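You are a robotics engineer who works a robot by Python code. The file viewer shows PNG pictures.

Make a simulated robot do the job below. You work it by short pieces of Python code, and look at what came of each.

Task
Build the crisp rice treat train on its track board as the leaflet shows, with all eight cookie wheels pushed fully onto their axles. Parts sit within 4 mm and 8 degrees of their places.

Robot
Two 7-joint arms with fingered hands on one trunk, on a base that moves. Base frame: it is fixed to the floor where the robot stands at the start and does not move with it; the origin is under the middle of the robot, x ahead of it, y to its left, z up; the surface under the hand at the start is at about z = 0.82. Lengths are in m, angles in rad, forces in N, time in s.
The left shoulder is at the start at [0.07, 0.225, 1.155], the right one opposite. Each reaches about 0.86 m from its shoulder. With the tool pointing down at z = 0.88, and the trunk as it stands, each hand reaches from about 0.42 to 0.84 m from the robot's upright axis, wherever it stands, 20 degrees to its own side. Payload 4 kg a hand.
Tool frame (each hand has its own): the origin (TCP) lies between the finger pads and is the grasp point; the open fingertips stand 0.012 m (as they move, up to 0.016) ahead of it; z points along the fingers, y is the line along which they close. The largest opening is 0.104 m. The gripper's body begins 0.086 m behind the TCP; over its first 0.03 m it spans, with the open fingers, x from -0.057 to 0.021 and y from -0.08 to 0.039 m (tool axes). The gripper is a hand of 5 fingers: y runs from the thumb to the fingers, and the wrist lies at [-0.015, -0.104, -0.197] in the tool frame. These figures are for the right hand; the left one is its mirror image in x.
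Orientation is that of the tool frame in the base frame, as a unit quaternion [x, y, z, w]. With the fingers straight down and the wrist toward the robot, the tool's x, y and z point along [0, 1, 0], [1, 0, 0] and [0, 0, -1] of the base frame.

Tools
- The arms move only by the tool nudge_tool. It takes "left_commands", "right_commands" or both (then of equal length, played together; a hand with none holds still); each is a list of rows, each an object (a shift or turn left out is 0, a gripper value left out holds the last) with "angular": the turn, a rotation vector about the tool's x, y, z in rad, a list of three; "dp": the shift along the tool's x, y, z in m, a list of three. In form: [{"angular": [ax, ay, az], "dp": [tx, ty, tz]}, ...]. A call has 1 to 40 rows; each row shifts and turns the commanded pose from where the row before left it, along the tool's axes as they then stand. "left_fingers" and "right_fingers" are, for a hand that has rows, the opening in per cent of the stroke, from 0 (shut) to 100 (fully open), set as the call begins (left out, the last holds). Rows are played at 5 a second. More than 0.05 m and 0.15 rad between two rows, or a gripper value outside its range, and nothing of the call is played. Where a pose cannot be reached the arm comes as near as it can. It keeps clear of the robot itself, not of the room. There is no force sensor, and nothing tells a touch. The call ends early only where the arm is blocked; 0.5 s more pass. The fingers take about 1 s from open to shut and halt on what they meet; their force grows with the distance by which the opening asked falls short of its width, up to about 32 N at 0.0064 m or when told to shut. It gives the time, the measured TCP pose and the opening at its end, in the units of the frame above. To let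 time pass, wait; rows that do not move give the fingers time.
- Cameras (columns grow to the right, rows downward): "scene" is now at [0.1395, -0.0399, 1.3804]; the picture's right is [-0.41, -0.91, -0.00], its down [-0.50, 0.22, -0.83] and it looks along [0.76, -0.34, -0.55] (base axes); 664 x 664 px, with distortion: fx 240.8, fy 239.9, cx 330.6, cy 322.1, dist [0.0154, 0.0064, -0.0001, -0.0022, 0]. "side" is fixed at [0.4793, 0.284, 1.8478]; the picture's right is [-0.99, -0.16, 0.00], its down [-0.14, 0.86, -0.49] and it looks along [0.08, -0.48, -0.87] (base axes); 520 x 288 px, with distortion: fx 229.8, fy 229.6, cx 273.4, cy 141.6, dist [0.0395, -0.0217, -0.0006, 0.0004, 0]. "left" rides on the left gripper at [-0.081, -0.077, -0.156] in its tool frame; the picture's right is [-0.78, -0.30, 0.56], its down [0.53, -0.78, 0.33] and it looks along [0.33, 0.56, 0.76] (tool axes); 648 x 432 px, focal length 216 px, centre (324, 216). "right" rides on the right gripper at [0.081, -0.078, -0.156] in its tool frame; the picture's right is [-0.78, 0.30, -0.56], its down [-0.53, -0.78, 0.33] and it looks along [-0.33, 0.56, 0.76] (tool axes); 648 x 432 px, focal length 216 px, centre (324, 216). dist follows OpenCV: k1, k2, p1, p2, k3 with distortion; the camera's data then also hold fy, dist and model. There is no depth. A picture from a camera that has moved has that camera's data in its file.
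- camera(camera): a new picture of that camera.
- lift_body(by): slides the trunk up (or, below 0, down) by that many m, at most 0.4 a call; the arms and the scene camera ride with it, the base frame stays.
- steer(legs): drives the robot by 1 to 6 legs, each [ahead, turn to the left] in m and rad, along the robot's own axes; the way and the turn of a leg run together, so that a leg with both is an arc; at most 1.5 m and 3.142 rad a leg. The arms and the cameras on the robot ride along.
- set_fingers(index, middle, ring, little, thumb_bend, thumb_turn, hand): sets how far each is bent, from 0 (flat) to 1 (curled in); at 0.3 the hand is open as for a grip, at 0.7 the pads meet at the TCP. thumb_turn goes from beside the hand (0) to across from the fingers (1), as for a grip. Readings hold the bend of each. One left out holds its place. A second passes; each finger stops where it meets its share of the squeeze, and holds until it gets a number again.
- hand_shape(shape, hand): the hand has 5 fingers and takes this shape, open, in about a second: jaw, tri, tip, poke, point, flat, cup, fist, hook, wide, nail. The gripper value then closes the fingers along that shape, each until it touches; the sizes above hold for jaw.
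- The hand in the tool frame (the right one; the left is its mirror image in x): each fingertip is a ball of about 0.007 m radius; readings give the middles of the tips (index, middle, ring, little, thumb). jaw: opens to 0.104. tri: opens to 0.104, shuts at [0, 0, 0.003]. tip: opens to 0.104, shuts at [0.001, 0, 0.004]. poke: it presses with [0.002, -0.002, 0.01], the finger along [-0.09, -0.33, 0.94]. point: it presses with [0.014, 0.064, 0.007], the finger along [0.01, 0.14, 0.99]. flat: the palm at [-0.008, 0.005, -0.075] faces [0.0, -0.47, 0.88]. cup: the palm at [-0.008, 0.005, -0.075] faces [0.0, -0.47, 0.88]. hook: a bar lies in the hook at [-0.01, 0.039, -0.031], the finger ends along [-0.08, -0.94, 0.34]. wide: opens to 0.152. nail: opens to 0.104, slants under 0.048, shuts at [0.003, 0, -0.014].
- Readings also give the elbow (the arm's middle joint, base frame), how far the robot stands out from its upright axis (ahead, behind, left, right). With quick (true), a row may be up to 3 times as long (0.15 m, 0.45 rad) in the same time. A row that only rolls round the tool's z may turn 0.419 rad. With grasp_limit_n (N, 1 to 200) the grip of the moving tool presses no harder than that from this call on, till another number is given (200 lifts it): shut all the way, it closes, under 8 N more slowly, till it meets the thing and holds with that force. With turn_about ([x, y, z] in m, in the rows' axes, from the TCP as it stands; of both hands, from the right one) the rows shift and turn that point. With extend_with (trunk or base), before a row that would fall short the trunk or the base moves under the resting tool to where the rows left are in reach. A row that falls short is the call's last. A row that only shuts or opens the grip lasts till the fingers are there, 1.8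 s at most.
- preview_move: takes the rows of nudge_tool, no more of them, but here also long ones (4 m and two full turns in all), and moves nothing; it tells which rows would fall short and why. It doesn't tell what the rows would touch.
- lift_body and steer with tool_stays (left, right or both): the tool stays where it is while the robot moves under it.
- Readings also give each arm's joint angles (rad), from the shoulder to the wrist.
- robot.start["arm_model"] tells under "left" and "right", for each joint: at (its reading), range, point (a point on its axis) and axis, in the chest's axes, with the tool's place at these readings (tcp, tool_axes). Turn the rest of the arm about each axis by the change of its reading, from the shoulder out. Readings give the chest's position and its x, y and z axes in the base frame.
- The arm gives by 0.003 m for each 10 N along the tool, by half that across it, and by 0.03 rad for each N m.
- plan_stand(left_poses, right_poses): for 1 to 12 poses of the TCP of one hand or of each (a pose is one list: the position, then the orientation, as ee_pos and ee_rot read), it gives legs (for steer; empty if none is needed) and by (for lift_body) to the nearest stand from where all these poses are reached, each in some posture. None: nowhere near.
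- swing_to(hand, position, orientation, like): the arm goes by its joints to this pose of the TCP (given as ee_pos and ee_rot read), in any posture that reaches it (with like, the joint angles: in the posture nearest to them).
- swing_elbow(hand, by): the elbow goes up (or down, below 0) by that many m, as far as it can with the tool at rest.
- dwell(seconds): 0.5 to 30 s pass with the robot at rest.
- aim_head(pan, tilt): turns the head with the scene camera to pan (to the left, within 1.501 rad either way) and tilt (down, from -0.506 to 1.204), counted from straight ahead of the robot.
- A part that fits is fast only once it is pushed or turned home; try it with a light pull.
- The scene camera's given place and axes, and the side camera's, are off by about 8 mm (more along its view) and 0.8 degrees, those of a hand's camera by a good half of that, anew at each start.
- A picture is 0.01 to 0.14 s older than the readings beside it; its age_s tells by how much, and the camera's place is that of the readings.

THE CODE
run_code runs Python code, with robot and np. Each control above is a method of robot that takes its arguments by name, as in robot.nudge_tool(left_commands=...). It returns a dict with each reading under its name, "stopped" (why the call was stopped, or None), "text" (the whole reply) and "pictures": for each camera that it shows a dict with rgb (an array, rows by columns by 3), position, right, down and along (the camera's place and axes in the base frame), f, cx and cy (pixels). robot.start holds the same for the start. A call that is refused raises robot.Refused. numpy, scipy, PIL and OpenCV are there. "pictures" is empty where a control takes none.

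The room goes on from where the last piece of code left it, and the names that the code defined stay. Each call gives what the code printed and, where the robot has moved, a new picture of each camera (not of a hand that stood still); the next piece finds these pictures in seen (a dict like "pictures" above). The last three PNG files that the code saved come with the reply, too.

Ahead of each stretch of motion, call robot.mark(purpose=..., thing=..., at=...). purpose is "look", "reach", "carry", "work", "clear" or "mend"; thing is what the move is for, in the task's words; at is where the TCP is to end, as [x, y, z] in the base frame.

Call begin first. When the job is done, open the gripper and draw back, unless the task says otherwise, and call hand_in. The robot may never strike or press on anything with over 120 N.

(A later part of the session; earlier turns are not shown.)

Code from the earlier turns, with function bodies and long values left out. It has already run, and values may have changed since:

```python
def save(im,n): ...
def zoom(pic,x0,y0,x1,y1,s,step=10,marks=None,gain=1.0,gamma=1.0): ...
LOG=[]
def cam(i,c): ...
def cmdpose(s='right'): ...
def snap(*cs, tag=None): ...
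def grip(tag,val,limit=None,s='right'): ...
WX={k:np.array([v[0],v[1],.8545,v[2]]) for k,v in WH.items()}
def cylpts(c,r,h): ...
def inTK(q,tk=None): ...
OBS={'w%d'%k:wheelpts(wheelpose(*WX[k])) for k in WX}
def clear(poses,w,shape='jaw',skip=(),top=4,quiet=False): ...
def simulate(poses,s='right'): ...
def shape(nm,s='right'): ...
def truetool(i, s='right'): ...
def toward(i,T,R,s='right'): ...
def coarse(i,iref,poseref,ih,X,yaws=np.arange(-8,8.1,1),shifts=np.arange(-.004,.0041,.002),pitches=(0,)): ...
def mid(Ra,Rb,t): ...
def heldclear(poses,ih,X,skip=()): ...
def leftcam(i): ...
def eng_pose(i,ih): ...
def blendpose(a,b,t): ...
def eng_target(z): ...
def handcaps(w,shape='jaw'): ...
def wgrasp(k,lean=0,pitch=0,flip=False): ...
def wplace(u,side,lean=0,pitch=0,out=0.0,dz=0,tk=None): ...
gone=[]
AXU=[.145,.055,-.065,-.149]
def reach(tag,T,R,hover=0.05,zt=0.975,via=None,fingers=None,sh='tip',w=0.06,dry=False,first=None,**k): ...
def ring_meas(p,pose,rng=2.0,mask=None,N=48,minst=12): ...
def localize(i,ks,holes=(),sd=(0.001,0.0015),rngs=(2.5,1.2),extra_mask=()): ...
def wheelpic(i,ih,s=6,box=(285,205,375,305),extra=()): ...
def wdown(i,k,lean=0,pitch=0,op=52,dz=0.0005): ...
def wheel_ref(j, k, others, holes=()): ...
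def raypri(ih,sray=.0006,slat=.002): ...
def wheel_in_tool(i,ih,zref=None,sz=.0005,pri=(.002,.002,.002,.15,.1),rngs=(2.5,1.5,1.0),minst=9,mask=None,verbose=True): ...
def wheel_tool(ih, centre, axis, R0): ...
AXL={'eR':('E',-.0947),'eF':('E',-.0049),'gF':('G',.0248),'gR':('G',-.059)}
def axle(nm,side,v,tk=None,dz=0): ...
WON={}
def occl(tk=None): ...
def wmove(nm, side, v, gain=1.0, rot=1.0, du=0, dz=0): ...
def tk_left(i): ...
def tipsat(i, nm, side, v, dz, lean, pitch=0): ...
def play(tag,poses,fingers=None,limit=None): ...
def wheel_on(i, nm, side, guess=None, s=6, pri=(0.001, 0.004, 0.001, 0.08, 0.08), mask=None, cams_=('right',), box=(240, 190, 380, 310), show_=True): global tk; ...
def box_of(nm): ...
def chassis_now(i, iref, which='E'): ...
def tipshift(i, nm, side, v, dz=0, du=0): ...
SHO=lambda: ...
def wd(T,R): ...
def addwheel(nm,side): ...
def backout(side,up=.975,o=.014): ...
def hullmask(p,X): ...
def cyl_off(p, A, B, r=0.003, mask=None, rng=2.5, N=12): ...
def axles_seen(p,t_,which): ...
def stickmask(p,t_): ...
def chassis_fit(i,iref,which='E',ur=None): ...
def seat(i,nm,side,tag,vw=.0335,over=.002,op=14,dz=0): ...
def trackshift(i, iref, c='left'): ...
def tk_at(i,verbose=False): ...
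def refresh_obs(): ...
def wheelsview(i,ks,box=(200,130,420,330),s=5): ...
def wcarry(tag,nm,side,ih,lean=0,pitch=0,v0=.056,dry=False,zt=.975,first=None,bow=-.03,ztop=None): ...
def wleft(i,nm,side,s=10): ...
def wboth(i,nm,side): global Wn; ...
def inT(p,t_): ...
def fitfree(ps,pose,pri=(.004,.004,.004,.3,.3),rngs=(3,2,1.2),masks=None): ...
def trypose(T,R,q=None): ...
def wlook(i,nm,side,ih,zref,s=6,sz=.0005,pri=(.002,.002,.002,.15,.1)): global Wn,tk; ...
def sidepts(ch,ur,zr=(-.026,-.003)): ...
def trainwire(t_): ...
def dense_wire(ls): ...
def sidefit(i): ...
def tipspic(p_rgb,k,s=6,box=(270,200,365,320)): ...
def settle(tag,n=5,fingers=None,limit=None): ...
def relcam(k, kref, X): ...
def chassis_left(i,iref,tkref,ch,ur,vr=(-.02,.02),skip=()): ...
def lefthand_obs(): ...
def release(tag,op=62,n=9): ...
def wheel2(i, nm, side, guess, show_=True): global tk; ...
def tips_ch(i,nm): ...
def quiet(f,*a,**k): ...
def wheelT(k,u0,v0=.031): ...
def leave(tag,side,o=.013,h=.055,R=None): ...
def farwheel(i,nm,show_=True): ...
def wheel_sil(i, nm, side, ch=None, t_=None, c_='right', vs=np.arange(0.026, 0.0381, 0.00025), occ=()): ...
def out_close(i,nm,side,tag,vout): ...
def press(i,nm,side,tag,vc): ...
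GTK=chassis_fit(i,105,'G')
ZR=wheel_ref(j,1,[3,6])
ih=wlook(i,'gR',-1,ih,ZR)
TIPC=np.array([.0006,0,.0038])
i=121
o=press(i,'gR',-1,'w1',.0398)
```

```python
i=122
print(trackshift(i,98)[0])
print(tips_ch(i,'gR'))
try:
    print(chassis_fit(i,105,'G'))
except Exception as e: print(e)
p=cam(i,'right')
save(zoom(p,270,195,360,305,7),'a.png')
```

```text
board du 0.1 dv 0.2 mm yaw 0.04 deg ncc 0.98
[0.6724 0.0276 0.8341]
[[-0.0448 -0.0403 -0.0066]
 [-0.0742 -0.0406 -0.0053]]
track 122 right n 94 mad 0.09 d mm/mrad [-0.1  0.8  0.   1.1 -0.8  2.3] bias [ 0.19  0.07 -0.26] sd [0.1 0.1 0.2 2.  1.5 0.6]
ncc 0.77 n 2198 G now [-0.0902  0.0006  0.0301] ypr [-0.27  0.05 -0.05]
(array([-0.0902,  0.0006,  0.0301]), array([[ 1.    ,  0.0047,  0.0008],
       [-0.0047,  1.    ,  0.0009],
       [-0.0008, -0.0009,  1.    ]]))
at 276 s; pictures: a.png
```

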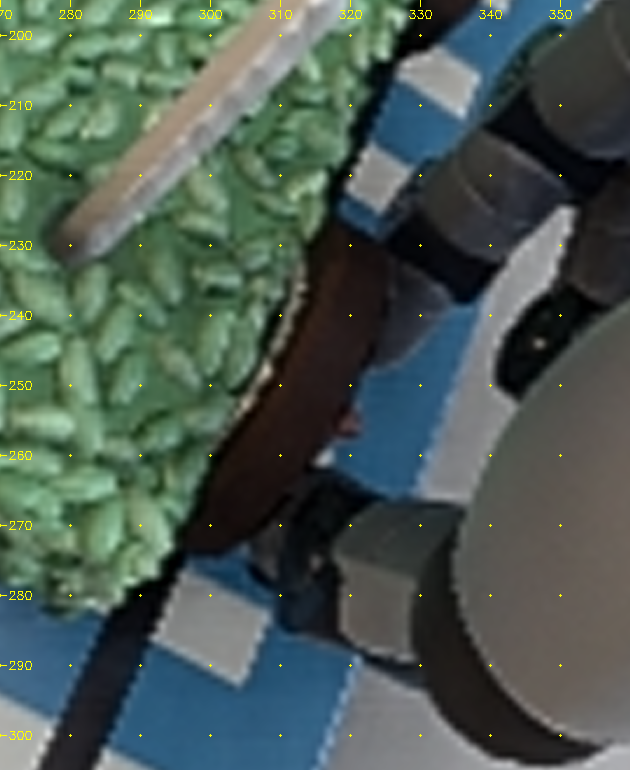

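```python
for k in (117,118,120,121,122):
    try:
        if 'right' in LOG[k].get('pictures',{}) or True:
            print(k, end=' '); c=quiet(chassis_fit,k,105,'G'); print(np.round(c[0]*1e3,1), np.round(np.degrees(np.arctan2(c[1][1,0],c[1][0,0])),2))
    except Exception as e: print(k,'err',e)
G122=quiet(chassis_fit,122,105,'G')
print(GTK, AXL, AXU)
for k in (121,122):
    ch=quiet(chassis_fit,k,105,'G')
    print(k,wheel_sil(k,'gR',-1,ch=ch))
```

```text
117 [-89.6   0.7  30.1] 1.88
118 [-90.1   0.6  30.1] -0.29
120 120 err 'right'
121 [-90.1   0.6  30.1] -0.23
122 [-90.2   0.6  30.1] -0.27
(array([-0.0899,  0.0006,  0.0301]), array([[ 0.9994, -0.0338,  0.0008],
       [ 0.0338,  0.9994,  0.0009],
       [-0.0008, -0.0009,  1.    ]])) {'eR': ('E', -0.0947), 'eF': ('E', -0.0049), 'gF': ('G', 0.0248), 'gR': ('G', -0.059)} [0.145, 0.055, -0.065, -0.149]
121 gR -1 v 35.2
121 (np.float64(0.035250000000000004), array([[[156, 184, 159],
        [158, 186, 163],
        [161, 189, 166],
        ...,
        [197, 207, 213],
        [196, 206, 213],
        [192, 204, 212]],

       [[157, 185, 160],
        [158, 186, 163],
        [159, 189, 165],
        ...,
        [190, 202, 211],
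        [188, 201, 209],
        [183, 197, 206]],

       [[156, 185, 161],
        [157, 186, 163],
        [158, 187, 164],
        ...,
        [183, 197, 206],
        [180, 194, 204],
        [174, 190, 201]],

       ...,

       [[105, 134, 158],
        [105, 134, 158],
        [105, 134, 158],
        ...,
        [128, 127, 124],
        [130, 129, 126],
        [130, 129, 128]],

       [[107, 135, 159],
        [105, 135, 159],
        [105, 135, 159],
        ...,
        [128, 127, 125],
        [130, 129, 127],
        [130, 130, 128]],

       [[107, 136, 160],
        [107, 136, 160],
        [107, 136, 160],
        ...,
        [129, 127, 125],
        [130, 129, 127],
        [131, 130, 128]]], shape=(400, 326, 3), dtype=uint8))
122 gR -1 v 35.0
122 (np.float64(0.035), array([[[167, 194, 165],
        [170, 197, 169],
        [171, 199, 171],
        ...,
        [ 42,  57,  60],
        [ 36,  50,  53],
        [ 29,  44,  48]],

       [[170, 197, 168],
        [172, 199, 171],
        [174, 200, 174],
        ...,
        [ 46,  58,  61],
        [ 40,  51,  55],
        [ 34,  44,  48]],

       [[172, 199, 170],
        [174, 200, 174],
        [174, 202, 175],
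        ...,
        [ 57,  64,  67],
        [ 50,  58,  60],
        [ 42,  51,  53]],

       ...,

       [[ 99, 140, 167],
        [ 99, 140, 167],
        [ 98, 139, 166],
        ...,
        [144, 141, 138],
        [143, 140, 137],
        [141, 138, 134]],

       [[100, 141, 167],
        [ 99, 140, 167],
        [ 99, 140, 167],
        ...,
        [140, 137, 134],
        [141, 137, 134],
        [140, 137, 133]],

       [[100, 141, 167],
        [100, 141, 167],
        [100, 141, 167],
        ...,
        [136, 132, 130],
        [138, 134, 131],
        [139, 135, 133]]], shape=(400, 326, 3), dtype=uint8))
at 276 s; pictures: none, as the robot has not moved
```

```python
GTK_old=GTK
GTK=G122
print(tips_ch(122,'gR'))
for k in (121,122):
    try: print(wheel_on(k,'gR',-1))
    except Exception as e: print(e)
```

```text
[[-0.0429 -0.042  -0.0066]
 [-0.0723 -0.0435 -0.0053]]
ON gR -1 du 0.0 v -31.0 dz -0.5 roll 0.0 yaw 0.0 n [0] sd [ 1.  4.  1. 80. 80.] track d [-1.3  0.4  0.4]
(array([-0.059 , -0.031 , -0.0057]), array([[1., 0., 0.],
       [0., 1., 0.],
       [0., 0., 1.]]))
ON gR -1 du 0.1 v -30.1 dz -0.4 roll -0.4 yaw 1.0 n [11] sd [ 0.6  0.8  0.9 55.4 18.7] track d [-0.7  0.4 -0. ]
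(array([-0.0589, -0.0301, -0.0056]), array([[ 0.9998, -0.0179, -0.0001],
       [ 0.0179,  0.9998,  0.007 ],
       [-0.0001, -0.007 ,  1.    ]]))
at 276 s; pictures: a.png
```

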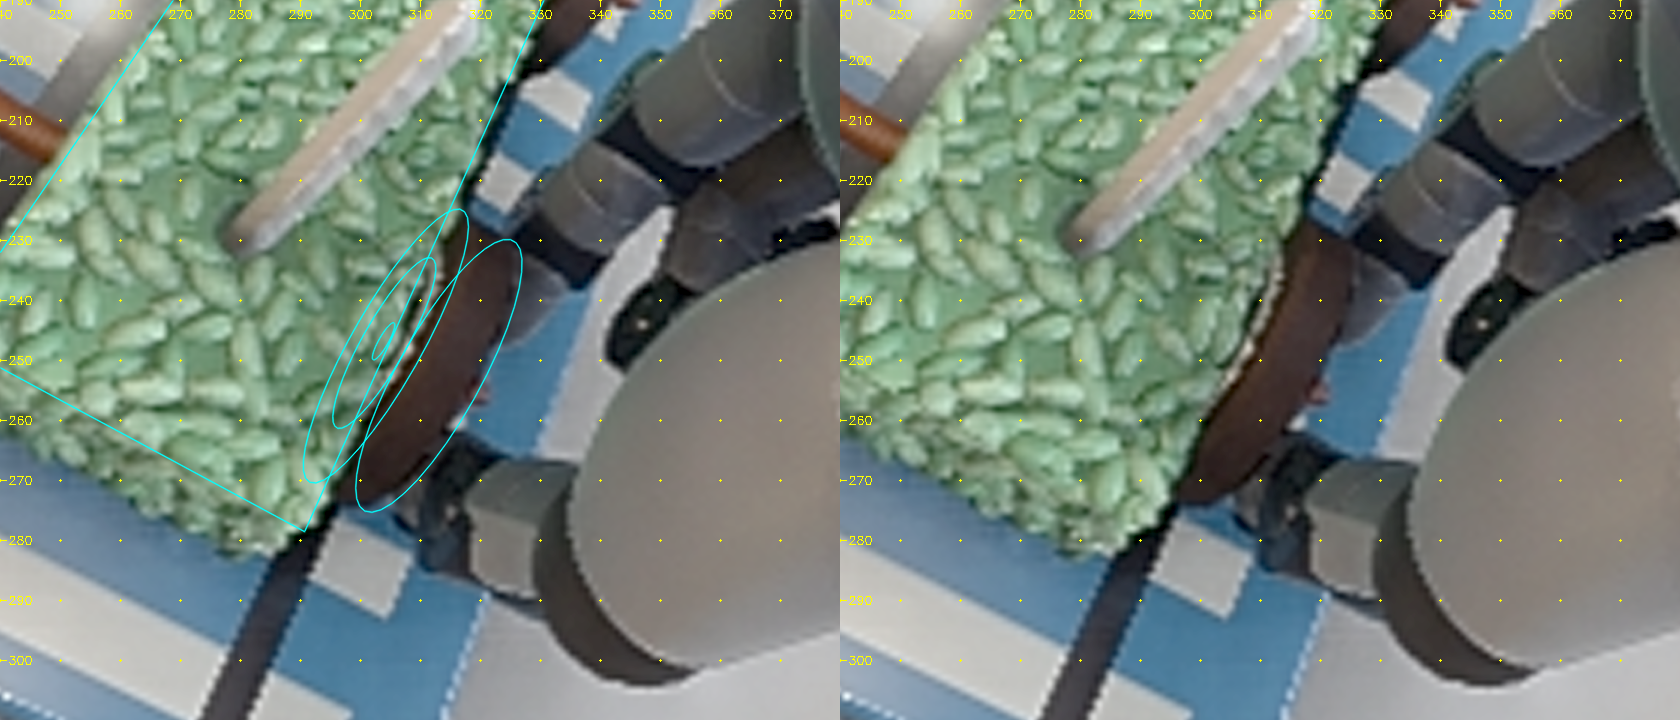

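```python
i=press(122,'gR',-1,'w1b',.0405)
print(trackshift(i,98)[0]); print(tips_ch(i,'gR'))
c=chassis_fit(i,105,'G')
print(wheel_on(i,'gR',-1))
```

```text
w1b_seat right t 278.0 fk [ 0.624  -0.1205  0.8618] fk-cmd [ 2.9  1.1 -0.9] ee-cmd [ 1.9  1.4 -1. ] rot fk [-1.3  1.7 -3.6] ee [-0.5 -0.  -0.5] w 0.0136 
   q [1.185, 1.072, -1.401, 1.958, 1.222, -0.84, 0.353] elbow [0.4964, -0.5199, 1.0912] chest z 1.1518
board du 0.3 dv 0.5 mm yaw 0.07 deg ncc 0.98
[0.6723 0.0278 0.8341]
[[-0.0462 -0.0414 -0.0062]
 [-0.0755 -0.0427 -0.0049]]
track 123 right n 89 mad 0.07 d mm/mrad [-0.4  0.5 -0.8  1.1  0.9  1.1] bias [ 0.19  0.08 -0.26] sd [0.1 0.1 0.2 2.  1.7 0.6]
ncc 0.77 n 2201 G now [-0.0901  0.0006  0.0301] ypr [-0.28  0.05 -0.05]
ON gR -1 du -0.1 v -30.1 dz -0.6 roll 0.0 yaw 1.3 n [9] sd [ 1.   1.1  1.  69.5 31.3] track d [-0.7 -0.1 -0.8]
(array([-0.0591, -0.0301, -0.0058]), array([[ 0.9997, -0.0235,  0.    ],
       [ 0.0235,  0.9997, -0.0007],
       [ 0.    ,  0.0007,  1.    ]]))
at 278 s; pictures: scene, side, a.png
```

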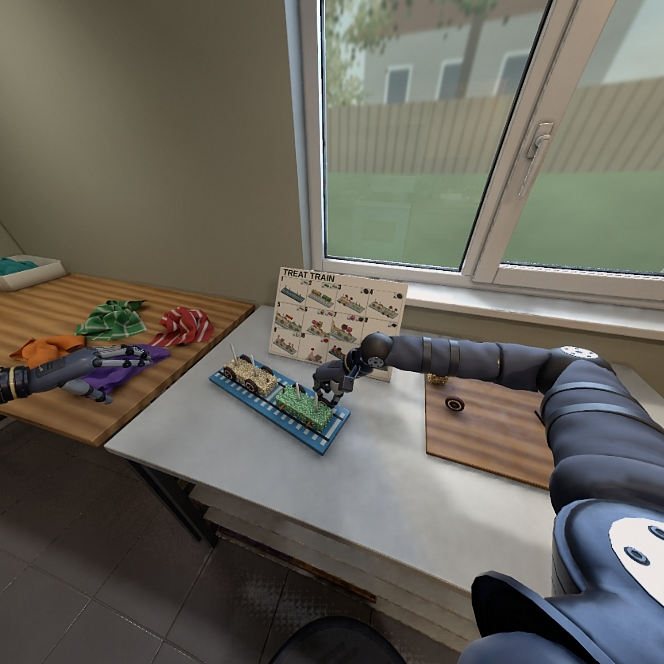

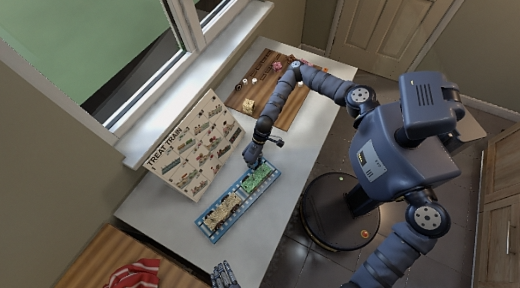

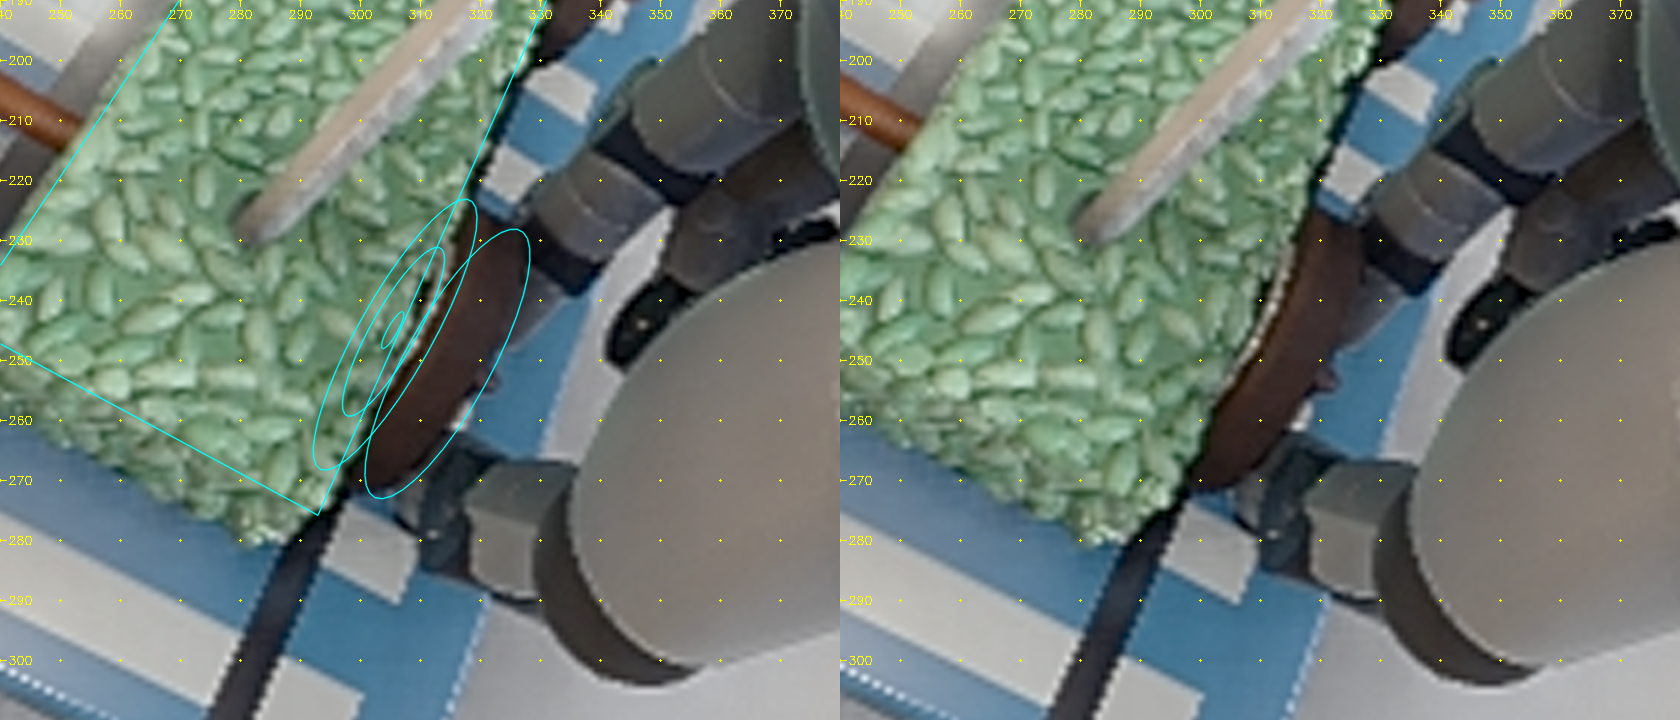

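```python
robot.mark(purpose='clear',thing='cookie wheel on wagon rear far axle',at=[float(x) for x in cmdpose()[0]+np.array([.011,-.007,.055])])
leave('w1_leave',-1)
i=snap('right','left')
print(trackshift(i,98)[0])
c=chassis_fit(i,105,'G')
ims=[]
for nm in ('gR','gF'):
    v_,im=wheel_sil(i,nm,-1,ch=c); ims.append(im)
h=min(m.shape[0] for m in ims)
save(np.hstack([m[:h] for m in ims]),'a.png')
```

```text
w1_leave right t 279.8 fk [ 0.6378 -0.1282  0.9183] fk-cmd [2.8 2.2 0.6] ee-cmd [ 3.9  1.9 -0.4] rot fk [0.3 0.8 2.2] ee [0.7 3.8 1.3] w 0.0156 
   q [1.304, 1.101, -1.365, 1.95, 1.379, -0.935, 0.276] elbow [0.4968, -0.5246, 1.1095] chest z 1.1513
board du 0.1 dv 0.1 mm yaw 0.01 deg ncc 0.98
[0.6725 0.0275 0.8341]
track 124 right n 114 mad 0.07 d mm/mrad [-0.2  1.5  0.7  1.6 -0.9  3.4] bias [ 0.16  0.06 -0.18] sd [0.1 0.1 0.2 2.2 1.5 0.6]
ncc 0.76 n 2462 G now [-0.0902  0.0006  0.0301] ypr [-0.25  0.05 -0.05]
124 gR -1 v 30.8
124 gF -1 v 30.3
at 280 s; pictures: scene, right, side, a.png
```

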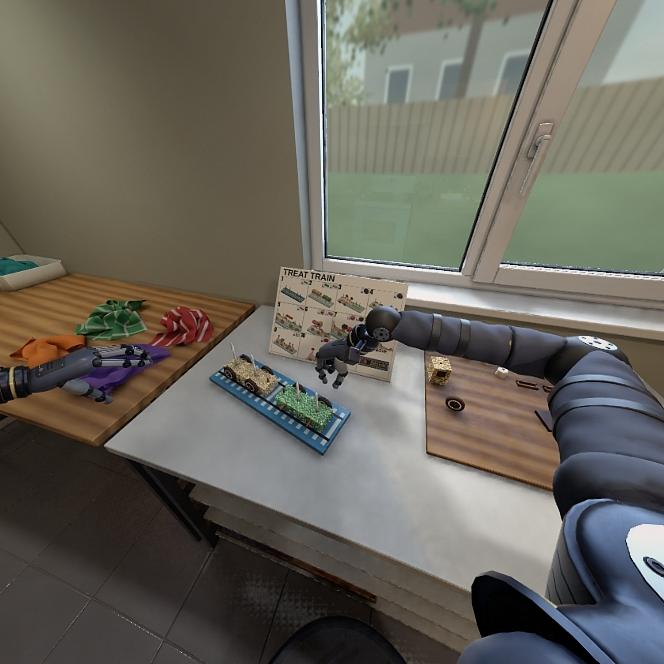

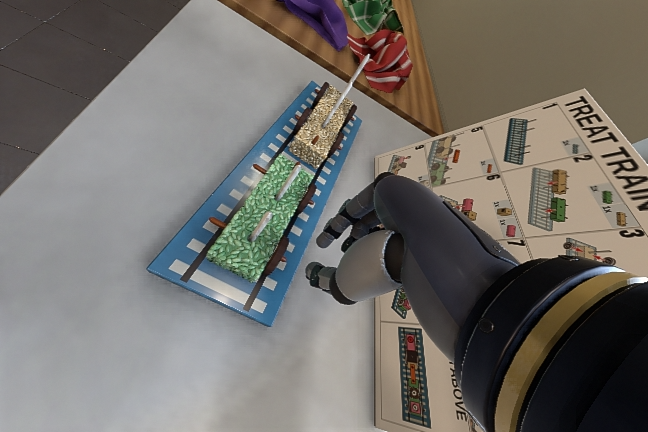

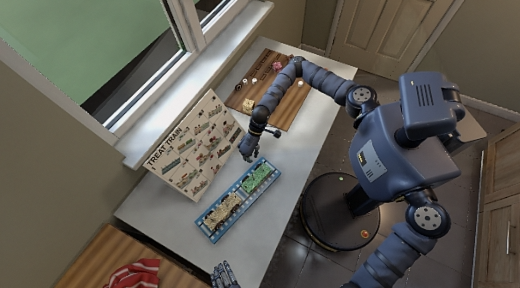

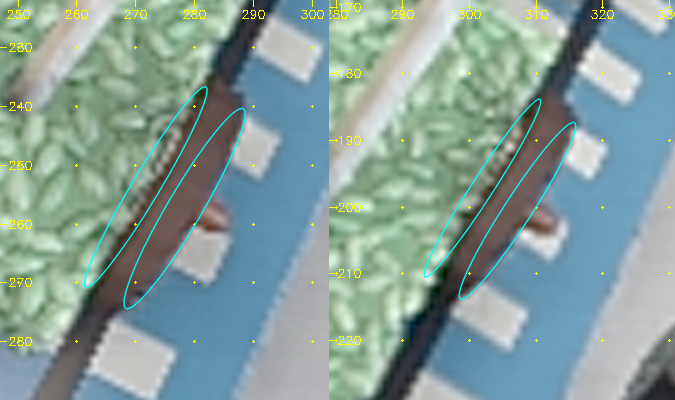

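```python
GTK=c
addwheel('gR',-1)
print(list(OBS.keys())); print({k:(np.round(v,4) if not isinstance(v,tuple) else v) for k,v in WX.items()})
print(gone, WON)
for k in ('w3','w6'):
  for pitch in (0,-10,-20):
    T,R=wgrasp(k,35,pitch)
    print(k,pitch,np.round(T,4),'wd',round(wd(T,R),3)); print(trypose(T,R))
for nm in ('gF','gR'):
  for pitch in (0,-10,-20):
    T,R=wplace(AXU[{'gF':2,'gR':3}[nm]],1,35,pitch)
    print(nm,pitch,np.round(T,4),'wd',round(wd(T,R),3)); print(trypose(T,R))
```

```text
['w3', 'w6', 'm1', 'm2', 'm3', 'cab', 'roof', 'engine', 'wagon', 's0', 's1', 's2', 's3', 'leaflet', 'pink', 'brown', 'boiler', 'on_eR-1', 'on_eF-1', 'table', 'board', 'on_eR1', 'lefthand', 'on_eF1', 'on_gF-1', 'on_gR-1']
{1: array([ 0.5187, -0.4735,  0.852 , -6.2579]), 2: array([  0.5658,  -0.4329,   0.852 , -86.3756]), 3: array([   0.6209,   -0.4536,    0.8522, -122.4421]), 4: array([ 0.6064, -0.5024,  0.8521, -7.8429]), 5: array([   0.6956,   -0.5174,    0.8522, -128.6017]), 6: array([   0.8241,   -0.5844,    0.8521, -132.6731]), 7: array([   0.7625,   -0.7214,    0.8517, -107.5797]), 8: array([   0.7005,   -0.7018,    0.8517, -107.5267])}
['w1', 'w2', 'w4', 'w3', 'w5', 'w8', 'w7', 'w6'] {('eR', -1): (array([ 0.0566, -0.0304,  0.0246]), array([[ 0.9996, -0.0269, -0.    ],
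       [ 0.0269,  0.9996, -0.    ],
       [-0.    , -0.    ,  1.    ]])), ('eF', -1): (array([ 0.1464, -0.028 ,  0.0246]), array([[ 0.9996, -0.0269, -0.    ],
       [ 0.0269,  0.9996, -0.    ],
       [-0.    , -0.    ,  1.    ]])), ('eR', 1): (array([0.055 , 0.0276, 0.0246]), array([[ 0.9996, -0.0269, -0.    ],
       [ 0.0269,  0.9996, -0.    ],
       [-0.    , -0.    ,  1.    ]])), ('eF', 1): (array([0.1448, 0.03  , 0.0246]), array([[ 0.9996, -0.0269, -0.    ],
       [ 0.0269,  0.9996, -0.    ],
       [-0.    , -0.    ,  1.    ]])), ('gF', -1): (array([-0.0641, -0.0275,  0.0246]), array([[ 0.9994, -0.0338,  0.0008],
       [ 0.0338,  0.9994,  0.0009],
       [-0.0008, -0.0009,  1.    ]])), ('gR', -1): (array([-0.1493, -0.0282,  0.0247]), array([[ 1.    ,  0.0043,  0.0008],
       [-0.0043,  1.    ,  0.0009],
       [-0.0008, -0.0009,  1.    ]]))}
Traceback (most recent call last):
  File "code190", line 7, in <module>
    T,R=wgrasp(k,35,pitch)
        ~~~~~~^^^^^^^^^^^^
  File "code58", line 20, in wgrasp
    x,y,z,hd=WX[k]; ps=(hd+60)%180-60+(180 if flip else 0)
             ~~^^^
KeyError: 'w3'
at 280 s; pictures: none, as the robot has not moved
```

```python
for k in (3,6):
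  for pitch in (0,-10,-20):
    T,R=wgrasp(k,35,pitch)
    print(k,pitch,np.round(T,4),'wd',round(wd(T,R),3)); print('  ',trypose(T,R))
for nm in ('gF','gR'):
  for pitch in (0,-10,-20):
    T,R=wplace(AXU[{'gF':2,'gR':3}[nm]],1,35,pitch)
    print(nm,pitch,np.round(T,4),'wd',round(wd(T,R),3)); print('  ',trypose(T,R))
```

```text
3 0 [ 0.6195 -0.4527  0.8556] wd 0.318
   (array([ 0.9086,  1.9355, -1.573 ,  2.2294,  0.1485, -0.3425,  0.606 ]), np.float64(1.7283612930104527e-06), np.float64(0.2838525014013613), array([-0.0083, -0.5402,  0.061 ]))
3 -10 [ 0.6198 -0.4522  0.8556] wd 0.314
   (array([ 0.8136,  1.8805, -1.3949,  2.2457,  0.5431, -0.5386,  0.2262]), np.float64(1.4383904781418082e-06), np.float64(0.26755642471329244), array([ 0.0128, -0.5451,  0.0589]))
3 -20 [ 0.6202 -0.4517  0.8554] wd 0.315
   (array([ 0.8408,  1.7916, -1.3202,  2.2399,  0.7451, -0.7952,  0.0033]), np.float64(1.2740858521672356e-06), np.float64(0.2733606265697297), array([ 0.0334, -0.551 ,  0.0395]))
6 0 [ 0.8229 -0.5832  0.8555] wd 0.532
   (array([ 0.856 ,  1.5415, -1.2397,  1.3078,  1.6903, -0.3386, -0.9035]), np.float64(1.4183799958636073e-06), np.float64(1.024132936511079), array([ 0.0957, -0.5541, -0.0136]))
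6 -10 [ 0.8233 -0.5828  0.8555] wd 0.536
   (array([ 0.9324,  1.481 , -1.2174,  1.2861,  1.4257, -0.5716, -0.7677]), np.float64(3.3533084459447394e-07), np.float64(1.0846066251773954), array([ 0.1127, -0.5518, -0.023 ]))
6 -20 [ 0.8237 -0.5824  0.8553] wd 0.544
   (array([ 1.0031,  1.4013, -1.2067,  1.2406,  1.2759, -0.7935, -0.7546]), np.float64(1.6814295029279904e-07), np.float64(1.1642904125178246), array([ 0.1361, -0.5469, -0.0336]))
gF 0 [ 0.6107 -0.0097  0.8624] wd 0.389
   (array([ 1.2265,  0.4957, -1.5718,  1.9648,  0.3696, -1.5339,  0.7247]), np.float64(1.4193852540213183e-06), np.float64(0.4732104137447597), array([ 0.352 , -0.3642, -0.101 ]))
gF -10 [ 0.611  -0.0092  0.8623] wd 0.415
   (array([ 1.3782,  0.4273, -1.6734,  1.8604,  0.6263, -1.5282,  0.6876]), np.float64(1.2438060142598134e-06), np.float64(0.478965723543779), array([ 0.3723, -0.3434, -0.061 ]))
gF -20 [ 0.6113 -0.0087  0.8622] wd 0.446
   (array([ 1.4768,  0.3475, -1.7447,  1.7312,  0.8519, -1.5224,  0.6004]), np.float64(1.0916753294089228e-06), np.float64(0.4847211007307577), array([ 0.3851, -0.3186, -0.0331]))
gR 0 [ 0.5644 -0.0798  0.8624] wd 0.311
   (array([ 1.1595,  0.6685, -1.5892,  2.2574,  0.2931, -1.6421,  0.7797]), np.float64(2.607321441932156e-06), np.float64(0.25583948751267327), array([ 0.3184, -0.4137, -0.1086]))
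gR -10 [ 0.5647 -0.0793  0.8623] wd 0.335
   (array([ 1.3941,  0.5923, -1.7505,  2.1699,  0.588 , -1.6133,  0.8177]), np.float64(2.063551626934601e-06), np.float64(0.343327393376768), array([ 0.3495, -0.3927, -0.0534]))
gR -20 [ 0.565  -0.0788  0.8622] wd 0.365
   (array([ 1.5219,  0.5096, -1.8313,  2.0596,  0.832 , -1.5808,  0.7644]), np.float64(1.5252732709230921e-06), np.float64(0.42630464638394105), array([ 0.3667, -0.3689, -0.0195]))
at 280 s; pictures: none, as the robot has not moved
```

```python
Tg,Rg_=wgrasp(3,35,0)
for zt in (.95,.975):
    print('zt',zt)
    o=reach('w3_reach',Tg,Rg_,hover=.045,zt=zt,fingers=52,dry=True)
print(clear([(Tg+np.array([0,0,h]),Rg_) for h in (0,.01,.02,.03,.045)],.055,'tip',skip=('w3',)))
```

```text
zt 0.95
11 rows
clear mm [('w3', 26.6, 2), ('s3', 51.2, 2), ('s2', 60.3, 2), ('on_gR-1', 61.0, 2)]
ik err 0.0000 margin 0.16 [ 1.08  2.02 -1.56  2.28  0.68 -0.39  0.1 ] elbow z 1.21
not played
zt 0.975
12 rows
clear mm [('w3', 26.6, 2), ('s2', 53.3, 2), ('s3', 54.4, 2), ('cab', 63.0, 2)]
ik err 0.0000 margin 0.16 [ 1.11  2.02 -1.57  2.28  0.69 -0.39  0.08] elbow z 1.21
not played
clear mm [('cab', 63.8, 2), ('leaflet', 147.3, 1), ('roof', 164.6, 14), ('m3', 189.1, 21)]
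0.06383753014643259
at 280 s; pictures: none, as the robot has not moved
```

```python
TIPC=np.array([-.0005,0,.0038])
Tg,Rg_=wgrasp(3,35,0)
robot.mark(purpose='reach',thing='cookie wheel',at=[float(x) for x in Tg])
o=reach('w3_reach',Tg,Rg_,hover=.045,zt=.95,fingers=52)
i=snap('right'); i3h=i
print(i)
print(localize(i,[3]))
wheelsview(i,[3])
```

```text
11 rows
clear mm [('w3', 26.1, 2), ('s3', 51.2, 2), ('s2', 60.3, 2), ('on_gR-1', 61.0, 2)]
ik err 0.0000 margin 0.16 [ 1.09  2.02 -1.56  2.29  0.67 -0.39  0.11] elbow z 1.21
w3_reach right t 282.9 fk [ 0.6207 -0.4517  0.8991] fk-cmd [ 2.   0.7 -0.9] ee-cmd [ 2.8  3.2 -1.3] rot fk [ 2.3 -2.   0.8] ee [ 2.2 -3.   4.1] w 0.052 
   q [1.253, 2.016, -1.677, 2.279, 0.761, -0.435, -0.024] elbow [0.2482, -0.6579, 1.1846] chest z 1.1519
125
localize [-0.4 -1.6  0.2  0.8 -0.2  0.2] {3: (48, 0.05)}
None
at 283 s; pictures: scene, right, side
```

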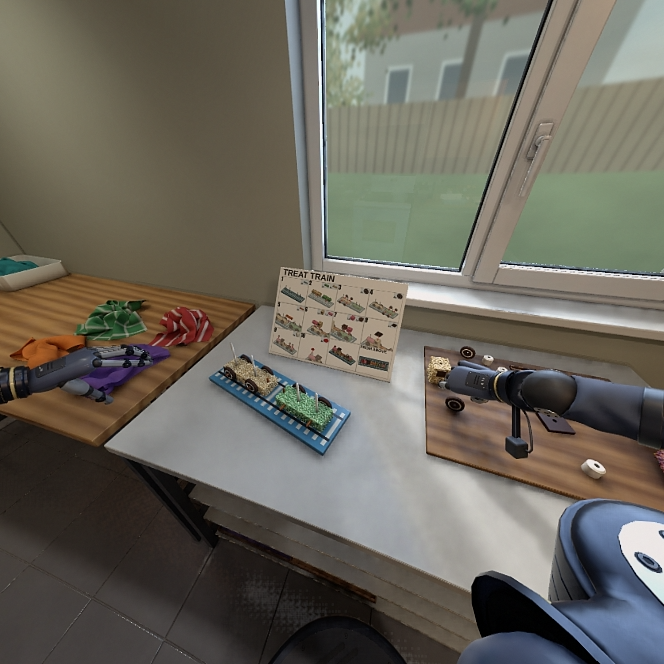

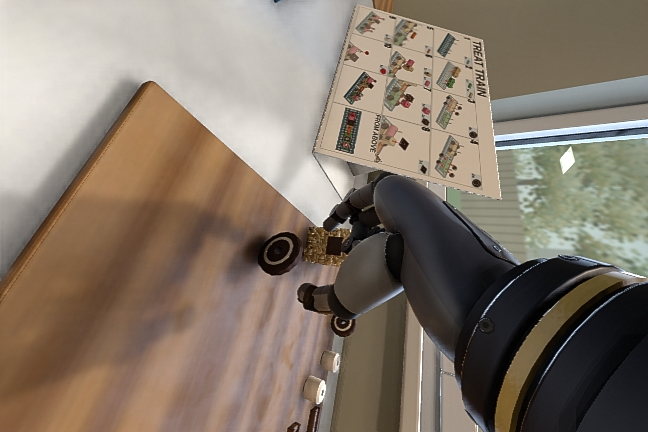

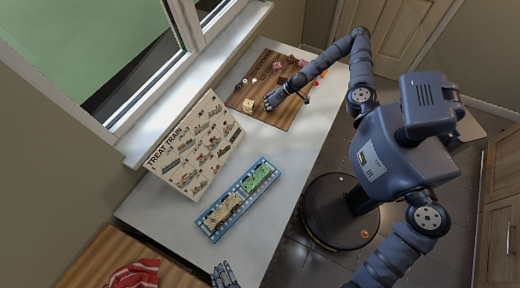

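```python
o=wdown(i,3,35,0,op=None,dz=-.0005)
print(o if not isinstance(o,dict) else 'dict', len(LOG))
```

```text
w3_down right t 284.6 fk [ 0.6197 -0.4519  0.8542] fk-cmd [ 2.8  2.8 -1.7] ee-cmd [ 3.6  2.6 -2.2] rot fk [6.1 5.7 2. ] ee [3.1 4.3 6.1] w 0.052 
   q [1.361, 1.957, -1.901, 2.224, 0.522, -0.401, 0.133] elbow [0.2635, -0.6563, 1.1669] chest z 1.1519
[[ 0.0007  0.0346  0.0039]
 [-0.0096 -0.0032 -0.0475]
 [ 0.0007 -0.0351  0.003 ]]
wheel in tool mm [-1.3 -2.3  3.2] axle dir [ 0.824 -0.    -0.567] n 64 mad 0.05 sd [0.3 0.5 0.3 3.8 5.3]
(126, (array([-0.0013, -0.0023,  0.0032]), array([[ 0.0007, -0.8239, -0.5668],
       [-1.    ,  0.    , -0.0013],
       [ 0.0011,  0.5668, -0.8239]]))) 127
at 285 s; pictures: scene, right, side
```

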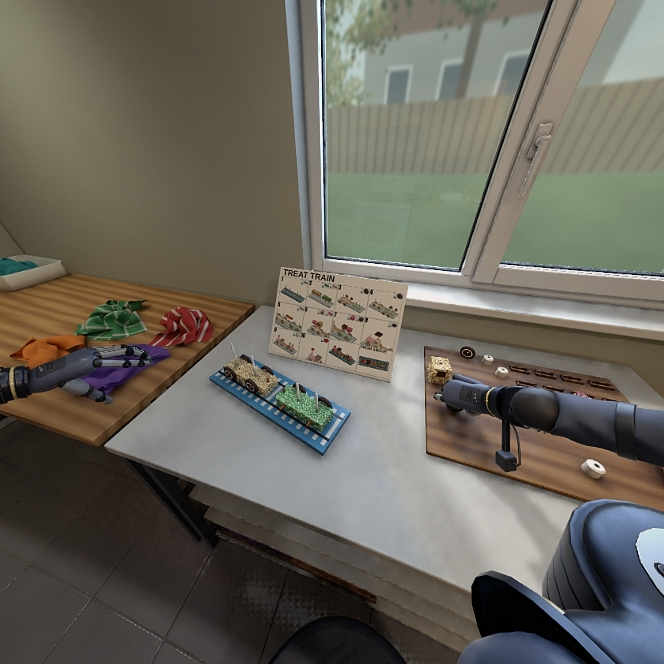

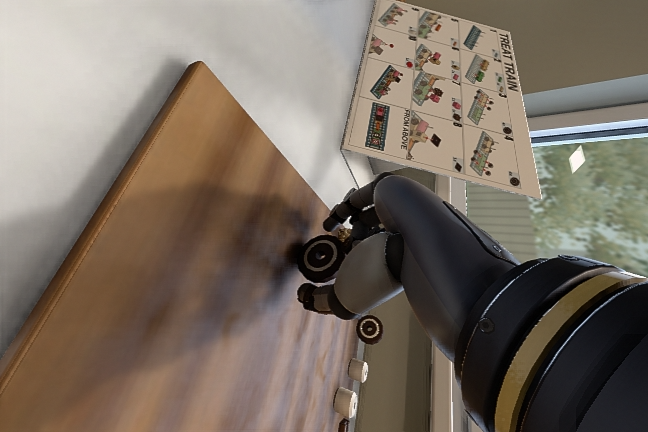

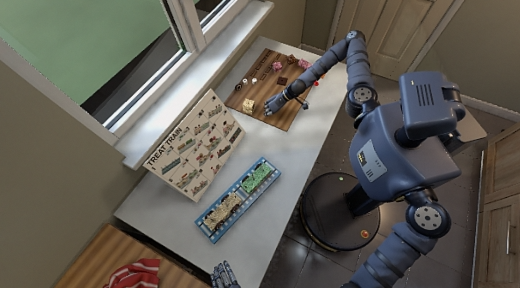

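```python
j,ih=o
o2=wheel_ref(j,3,[6])
print(o2)
```

```text
localize [ 0.1 -1.6  0.3  0.7  0.   0. ] {3: (48, 0.05)}
static [-1.3 -2.3  3.2]
(array([-0.0013, -0.0023,  0.0032]), array([[ 0.0015, -0.8238, -0.5668],
       [-1.    , -0.0012, -0.001 ],
       [ 0.0002,  0.5668, -0.8238]]))
at 285 s; pictures: none, as the robot has not moved
```

```python
print('old ZR',ZR)
ih=o2
ZR=ih[0][2] if np.ndim(ZR)==0 else ih[0].copy()
grip('w3_grip',0,14)
i=snap('right')
ih=wheel_in_tool(i,ih,ZR)
wheelpic(i,ih)
print(ih)
wcarry('w3_carry','gF',1,ih,35,0,bow=0,zt=.985,dry=True)
```

```text
old ZR (array([ 0.    , -0.0007,  0.0024]), array([[ 0.0249,  0.9945,  0.102 ],
       [ 0.9652,  0.0027, -0.2614],
       [-0.2602,  0.105 , -0.9598]]))
Traceback (most recent call last):
  File "code196", line 3, in <module>
    ZR=ih[0][2] if np.ndim(ZR)==0 else ih[0].copy()
                   ~~~~~~~^^^^
ValueError: setting an array element with a sequence. The requested array has an inhomogeneous shape after 2 dimensions. The detected shape was (2, 3) + inhomogeneous part.
at 285 s; pictures: none, as the robot has not moved
```

```python
ih=o2; ZR=o2
grip('w3_grip',0,14)
i=snap('right')
ih=wheel_in_tool(i,ih,ZR)
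wheelpic(i,ih)
print(ih)
wcarry('w3_carry','gF',1,ih,35,0,bow=0,zt=.985,dry=True)
```

```text
w3_grip right t 285.9 fk [ 0.6199 -0.452   0.8541] fk-cmd [ 2.8  2.7 -1.8] ee-cmd [ 3.5  2.5 -2. ] rot fk [4.6 5.3 3.3] ee [3.1 4.3 6.1] w 0.0389 
   q [1.361, 1.957, -1.901, 2.224, 0.522, -0.401, 0.131] elbow [0.2635, -0.6563, 1.1669] chest z 1.1519
   tips [[0.0004, 0.0256, 0.0026], [-0.0087, -0.0048, -0.0509], [-0.0236, -0.0071, -0.0595], [-0.0361, -0.0078, -0.0653], [0.0006, -0.0271, 0.003]] [0.55, 0.96, 0.98, 0.99, 0.55, 1.0]
wheel in tool mm [-2.2  0.5  2.9] axle dir [ 0.817 -0.008 -0.576] n 64 mad 0.06 sd [ 0.3  0.6  0.3 11.3 11.8]
(array([-0.0022,  0.0005,  0.0029]), array([[-0.0061, -0.8174, -0.576 ],
       [-1.    ,  0.0081, -0.001 ],
       [ 0.0055,  0.576 , -0.8174]]))
19 rows
clear mm [('w3', 8.5, 2), ('board', 13.8, 2), ('wagon', 18.2, 2), ('table', 30.1, 2), ('s3', 41.2, 2), ('s2', 41.6, 2)]
ik err 0.0151 margin 0.00 [ 1.4   0.4  -1.78  1.97  0.46 -1.54  0.93] elbow z 1.09
held clear mm [('w3', 0.8), ('board', 3.4), ('wagon', 7.7), ('table', 19.8)]
not played
right hand would fall short: row 7, 8 (row 7: joint 4 at its end (1 is at the shoulder); short by 0.019 m and 0.0 rad; another posture of the arm reaches the last pose; with extend_with the robot looks for a place from which the rows are in reach)
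right fingertips at the last pose, as now bent (base frame): [[0.605, 0.028, 0.856], [0.568, 0.017, 0.907], [0.572, 0.011, 0.923], [0.578, 0.006, 0.934]
at 286 s; pictures: scene, right, side
```

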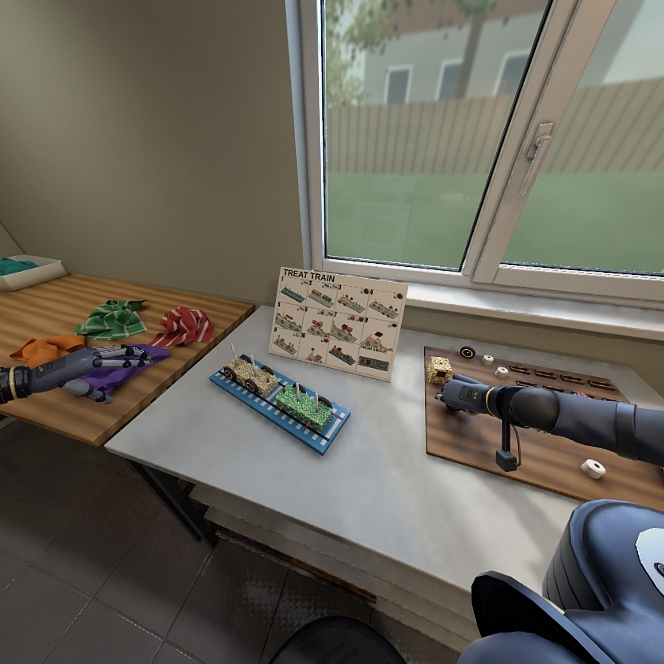

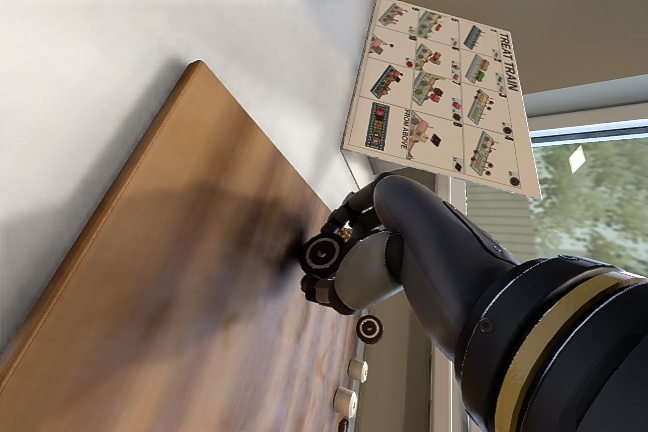

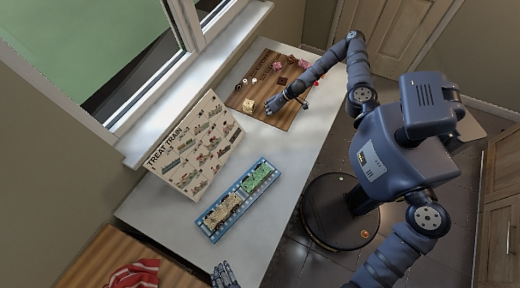

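```python
OBS.pop('w3',None)
for bow,zt in ((.03,.975),(.05,.975),(.07,.975),(.04,.965),(.06,.985)):
    print('---',bow,zt)
    wcarry('w3_carry','gF',1,ih,35,0,bow=bow,zt=zt,dry=True)
```

```text
--- 0.03 0.975
18 rows
clear mm [('board', 13.8, 2), ('wagon', 18.2, 2), ('s3', 28.0, 14), ('s2', 28.3, 2), ('table', 30.1, 2), ('engine', 50.8, 1)]
ik err 0.0000 margin 0.04 [ 1.38  0.4  -1.76  1.97  0.45 -1.55  0.92] elbow z 1.09
held clear mm [('board', 3.4), ('wagon', 7.7), ('table', 19.8), ('s3', 20.1)]
not played
every row is in reach
right fingertips at the last pose, as now bent (base frame): [[0.605, 0.029, 0.856], [0.569, 0.017, 0.906], [0.573, 0.011, 0.922], [0.578, 0.006, 0.933], [0.575, -0.015, 0.857]]
--- 0.05 0.975
19 rows
clear mm [('board', 13.8, 2), ('wagon', 18.2, 2), ('s2', 26.5, 2), ('s3', 27.7, 14), ('table', 30.1, 2), ('engine', 50.8, 1)]
ik err 0.0000 margin 0.07 [ 1.38  0.4  -1.76  1.97  0.45 -1.55  0.91] elbow z 1.09
held clear mm [('board', 3.4), ('wagon', 7.7), ('table', 19.8), ('s2', 22.0)]
not played
every row is in reach
right fingertips at the last pose, as now bent (base frame): [[0.605, 0.029, 0.857], [0.569, 0.017, 0.907], [0.573, 0.011, 0.923], [0.578, 0.006, 0.934], [0.575, -0.015, 0.857]]
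--- 0.07 0.975
19 rows
clear mm [('board', 13.8, 2), ('wagon', 18.2, 2), ('s2', 26.0, 2), ('s3', 27.4, 14), ('table', 30.1, 2), ('engine', 50.8, 1)]
ik err 0.0000 margin 0.09 [ 1.37  0.4  -1.75  1.97  0.45 -1.55  0.91] elbow z 1.09
held clear mm [('board', 3.4), ('wagon', 7.7), ('table', 19.8), ('s2', 20.4)]
not played
every row is in reach
right fingertips at the last pose, as now bent (base frame): [[0.605, 0.029, 0.857], [0.568, 0.017, 0.907], [0.573, 0.011, 0.923], [0.578, 0.006, 0.934], [0.575, -0.015, 0.857]]
--- 0.04 0.965
18 rows
clear mm [('board', 13.8, 2), ('s3', 18.0, 14), ('wagon', 18.2, 2), ('s2', 18.7, 2), ('table', 30.1, 2), ('engine', 50.8, 1)]
ik err 0.0000 margin 0.05 [ 1.36  0.41 -1.74  1.97  0.44 -1.56  0.9 ] elbow z 1.08
held clear mm [('board', 3.4), ('wagon', 7.7), ('s3', 11.1), ('table', 19.8)]
not played
every row is in reach
right fingertips at the last pose, as now bent (base frame): [[0.605, 0.029, 0.857], [0.568, 0.017, 0.907], [0.573, 0.011, 0.923], [0.578, 0.006, 0.934], [0.575, -0.015, 0.857]]
--- 0.06 0.985
19 rows
clear mm [('board', 13.8, 2), ('wagon', 18.2, 2), ('table', 30.1, 2), ('s2', 36.4, 2), ('s3', 38.1, 14), ('engine', 50.8, 1)]
ik err 0.0000 margin 0.08 [ 1.38  0.4  -1.77  1.97  0.45 -1.55  0.92] elbow z 1.09
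held clear mm [('board', 3.4), ('wagon', 7.7), ('table', 19.8), ('s2', 29.1)]
not played
every row is in reach
right fingertips at the last pose, as now bent (base frame): [[0.605, 0.029, 0.856], [0.568, 0.017, 0.906], [0.573, 0.011, 0.922], [0.578, 0.006, 0.933], [0.575, -0.015, 0.857]]
at 286 s; pictures: scene, side
```

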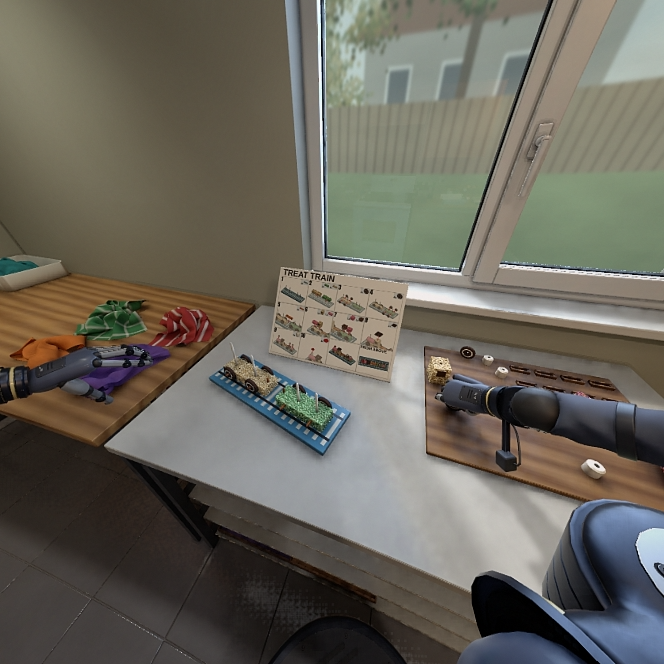

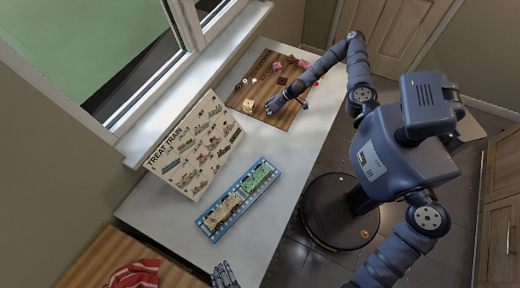

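```python
r=wcarry('w3_carry','gF',1,ih,35,0,bow=.06,zt=.98)
i=snap('right','left')
ih=wlook(i,'gF',1,ih,ZR)
print(wboth(i,'gF',1))
```

```text
19 rows
clear mm [('board', 13.8, 2), ('wagon', 18.2, 2), ('table', 30.1, 2), ('s2', 31.2, 2), ('s3', 32.8, 14), ('engine', 50.8, 1)]
ik err 0.0000 margin 0.08 [ 1.38  0.4  -1.76  1.97  0.45 -1.55  0.92] elbow z 1.09
held clear mm [('board', 3.4), ('wagon', 7.7), ('table', 19.8), ('s2', 24.9)]
w3_carry right t 290.9 fk [0.5883 0.008  0.8589] fk-cmd [ 3.   3.1 -1.6] ee-cmd [ 5.   4.1 -0.7] rot fk [ 1.6 -1.6  3.8] ee [ 2.4 -2.4  3. ] w 0.0385 
   q [1.246, 0.414, -1.62, 1.95, 0.368, -1.588, 0.794] elbow [0.5481, -0.3124, 1.0533] chest z 1.1519
wheel in tool mm [-4.   1.4  3.7] axle dir [ 0.812 -0.045 -0.582] n 57 mad 0.12 sd [ 0.3  0.6  0.4 16.3 13.3]
track 128 right n 86 mad 0.10 d mm/mrad [-1.7 -0.  -1.7  0.7  1.6  3.7] bias [ 0.15  0.03 -0.1 ] sd [0.1 0.3 0.2 2.9 0.9 1.7]
wheel vs axle mm: along track 5.8  v 54.1  height 0.8  tilt deg yaw -2.1 roll 0.4
track 128 left n 191 mad 0.12 d mm/mrad [-0.  -0.1 -0.5  0.  -0.1  1.3] bias [ 0.18  0.06 -0.05] sd [0.1 0.3 0.2 1.  0.7 1.6]
left camera: along 3.4 height 0.6 (shift from right camera -2.3 -0.2) n 50
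BOTH along 4.9 v 55.5 height 1.5
None
at 291 s; pictures: scene, right, side, a.png, b.png
```

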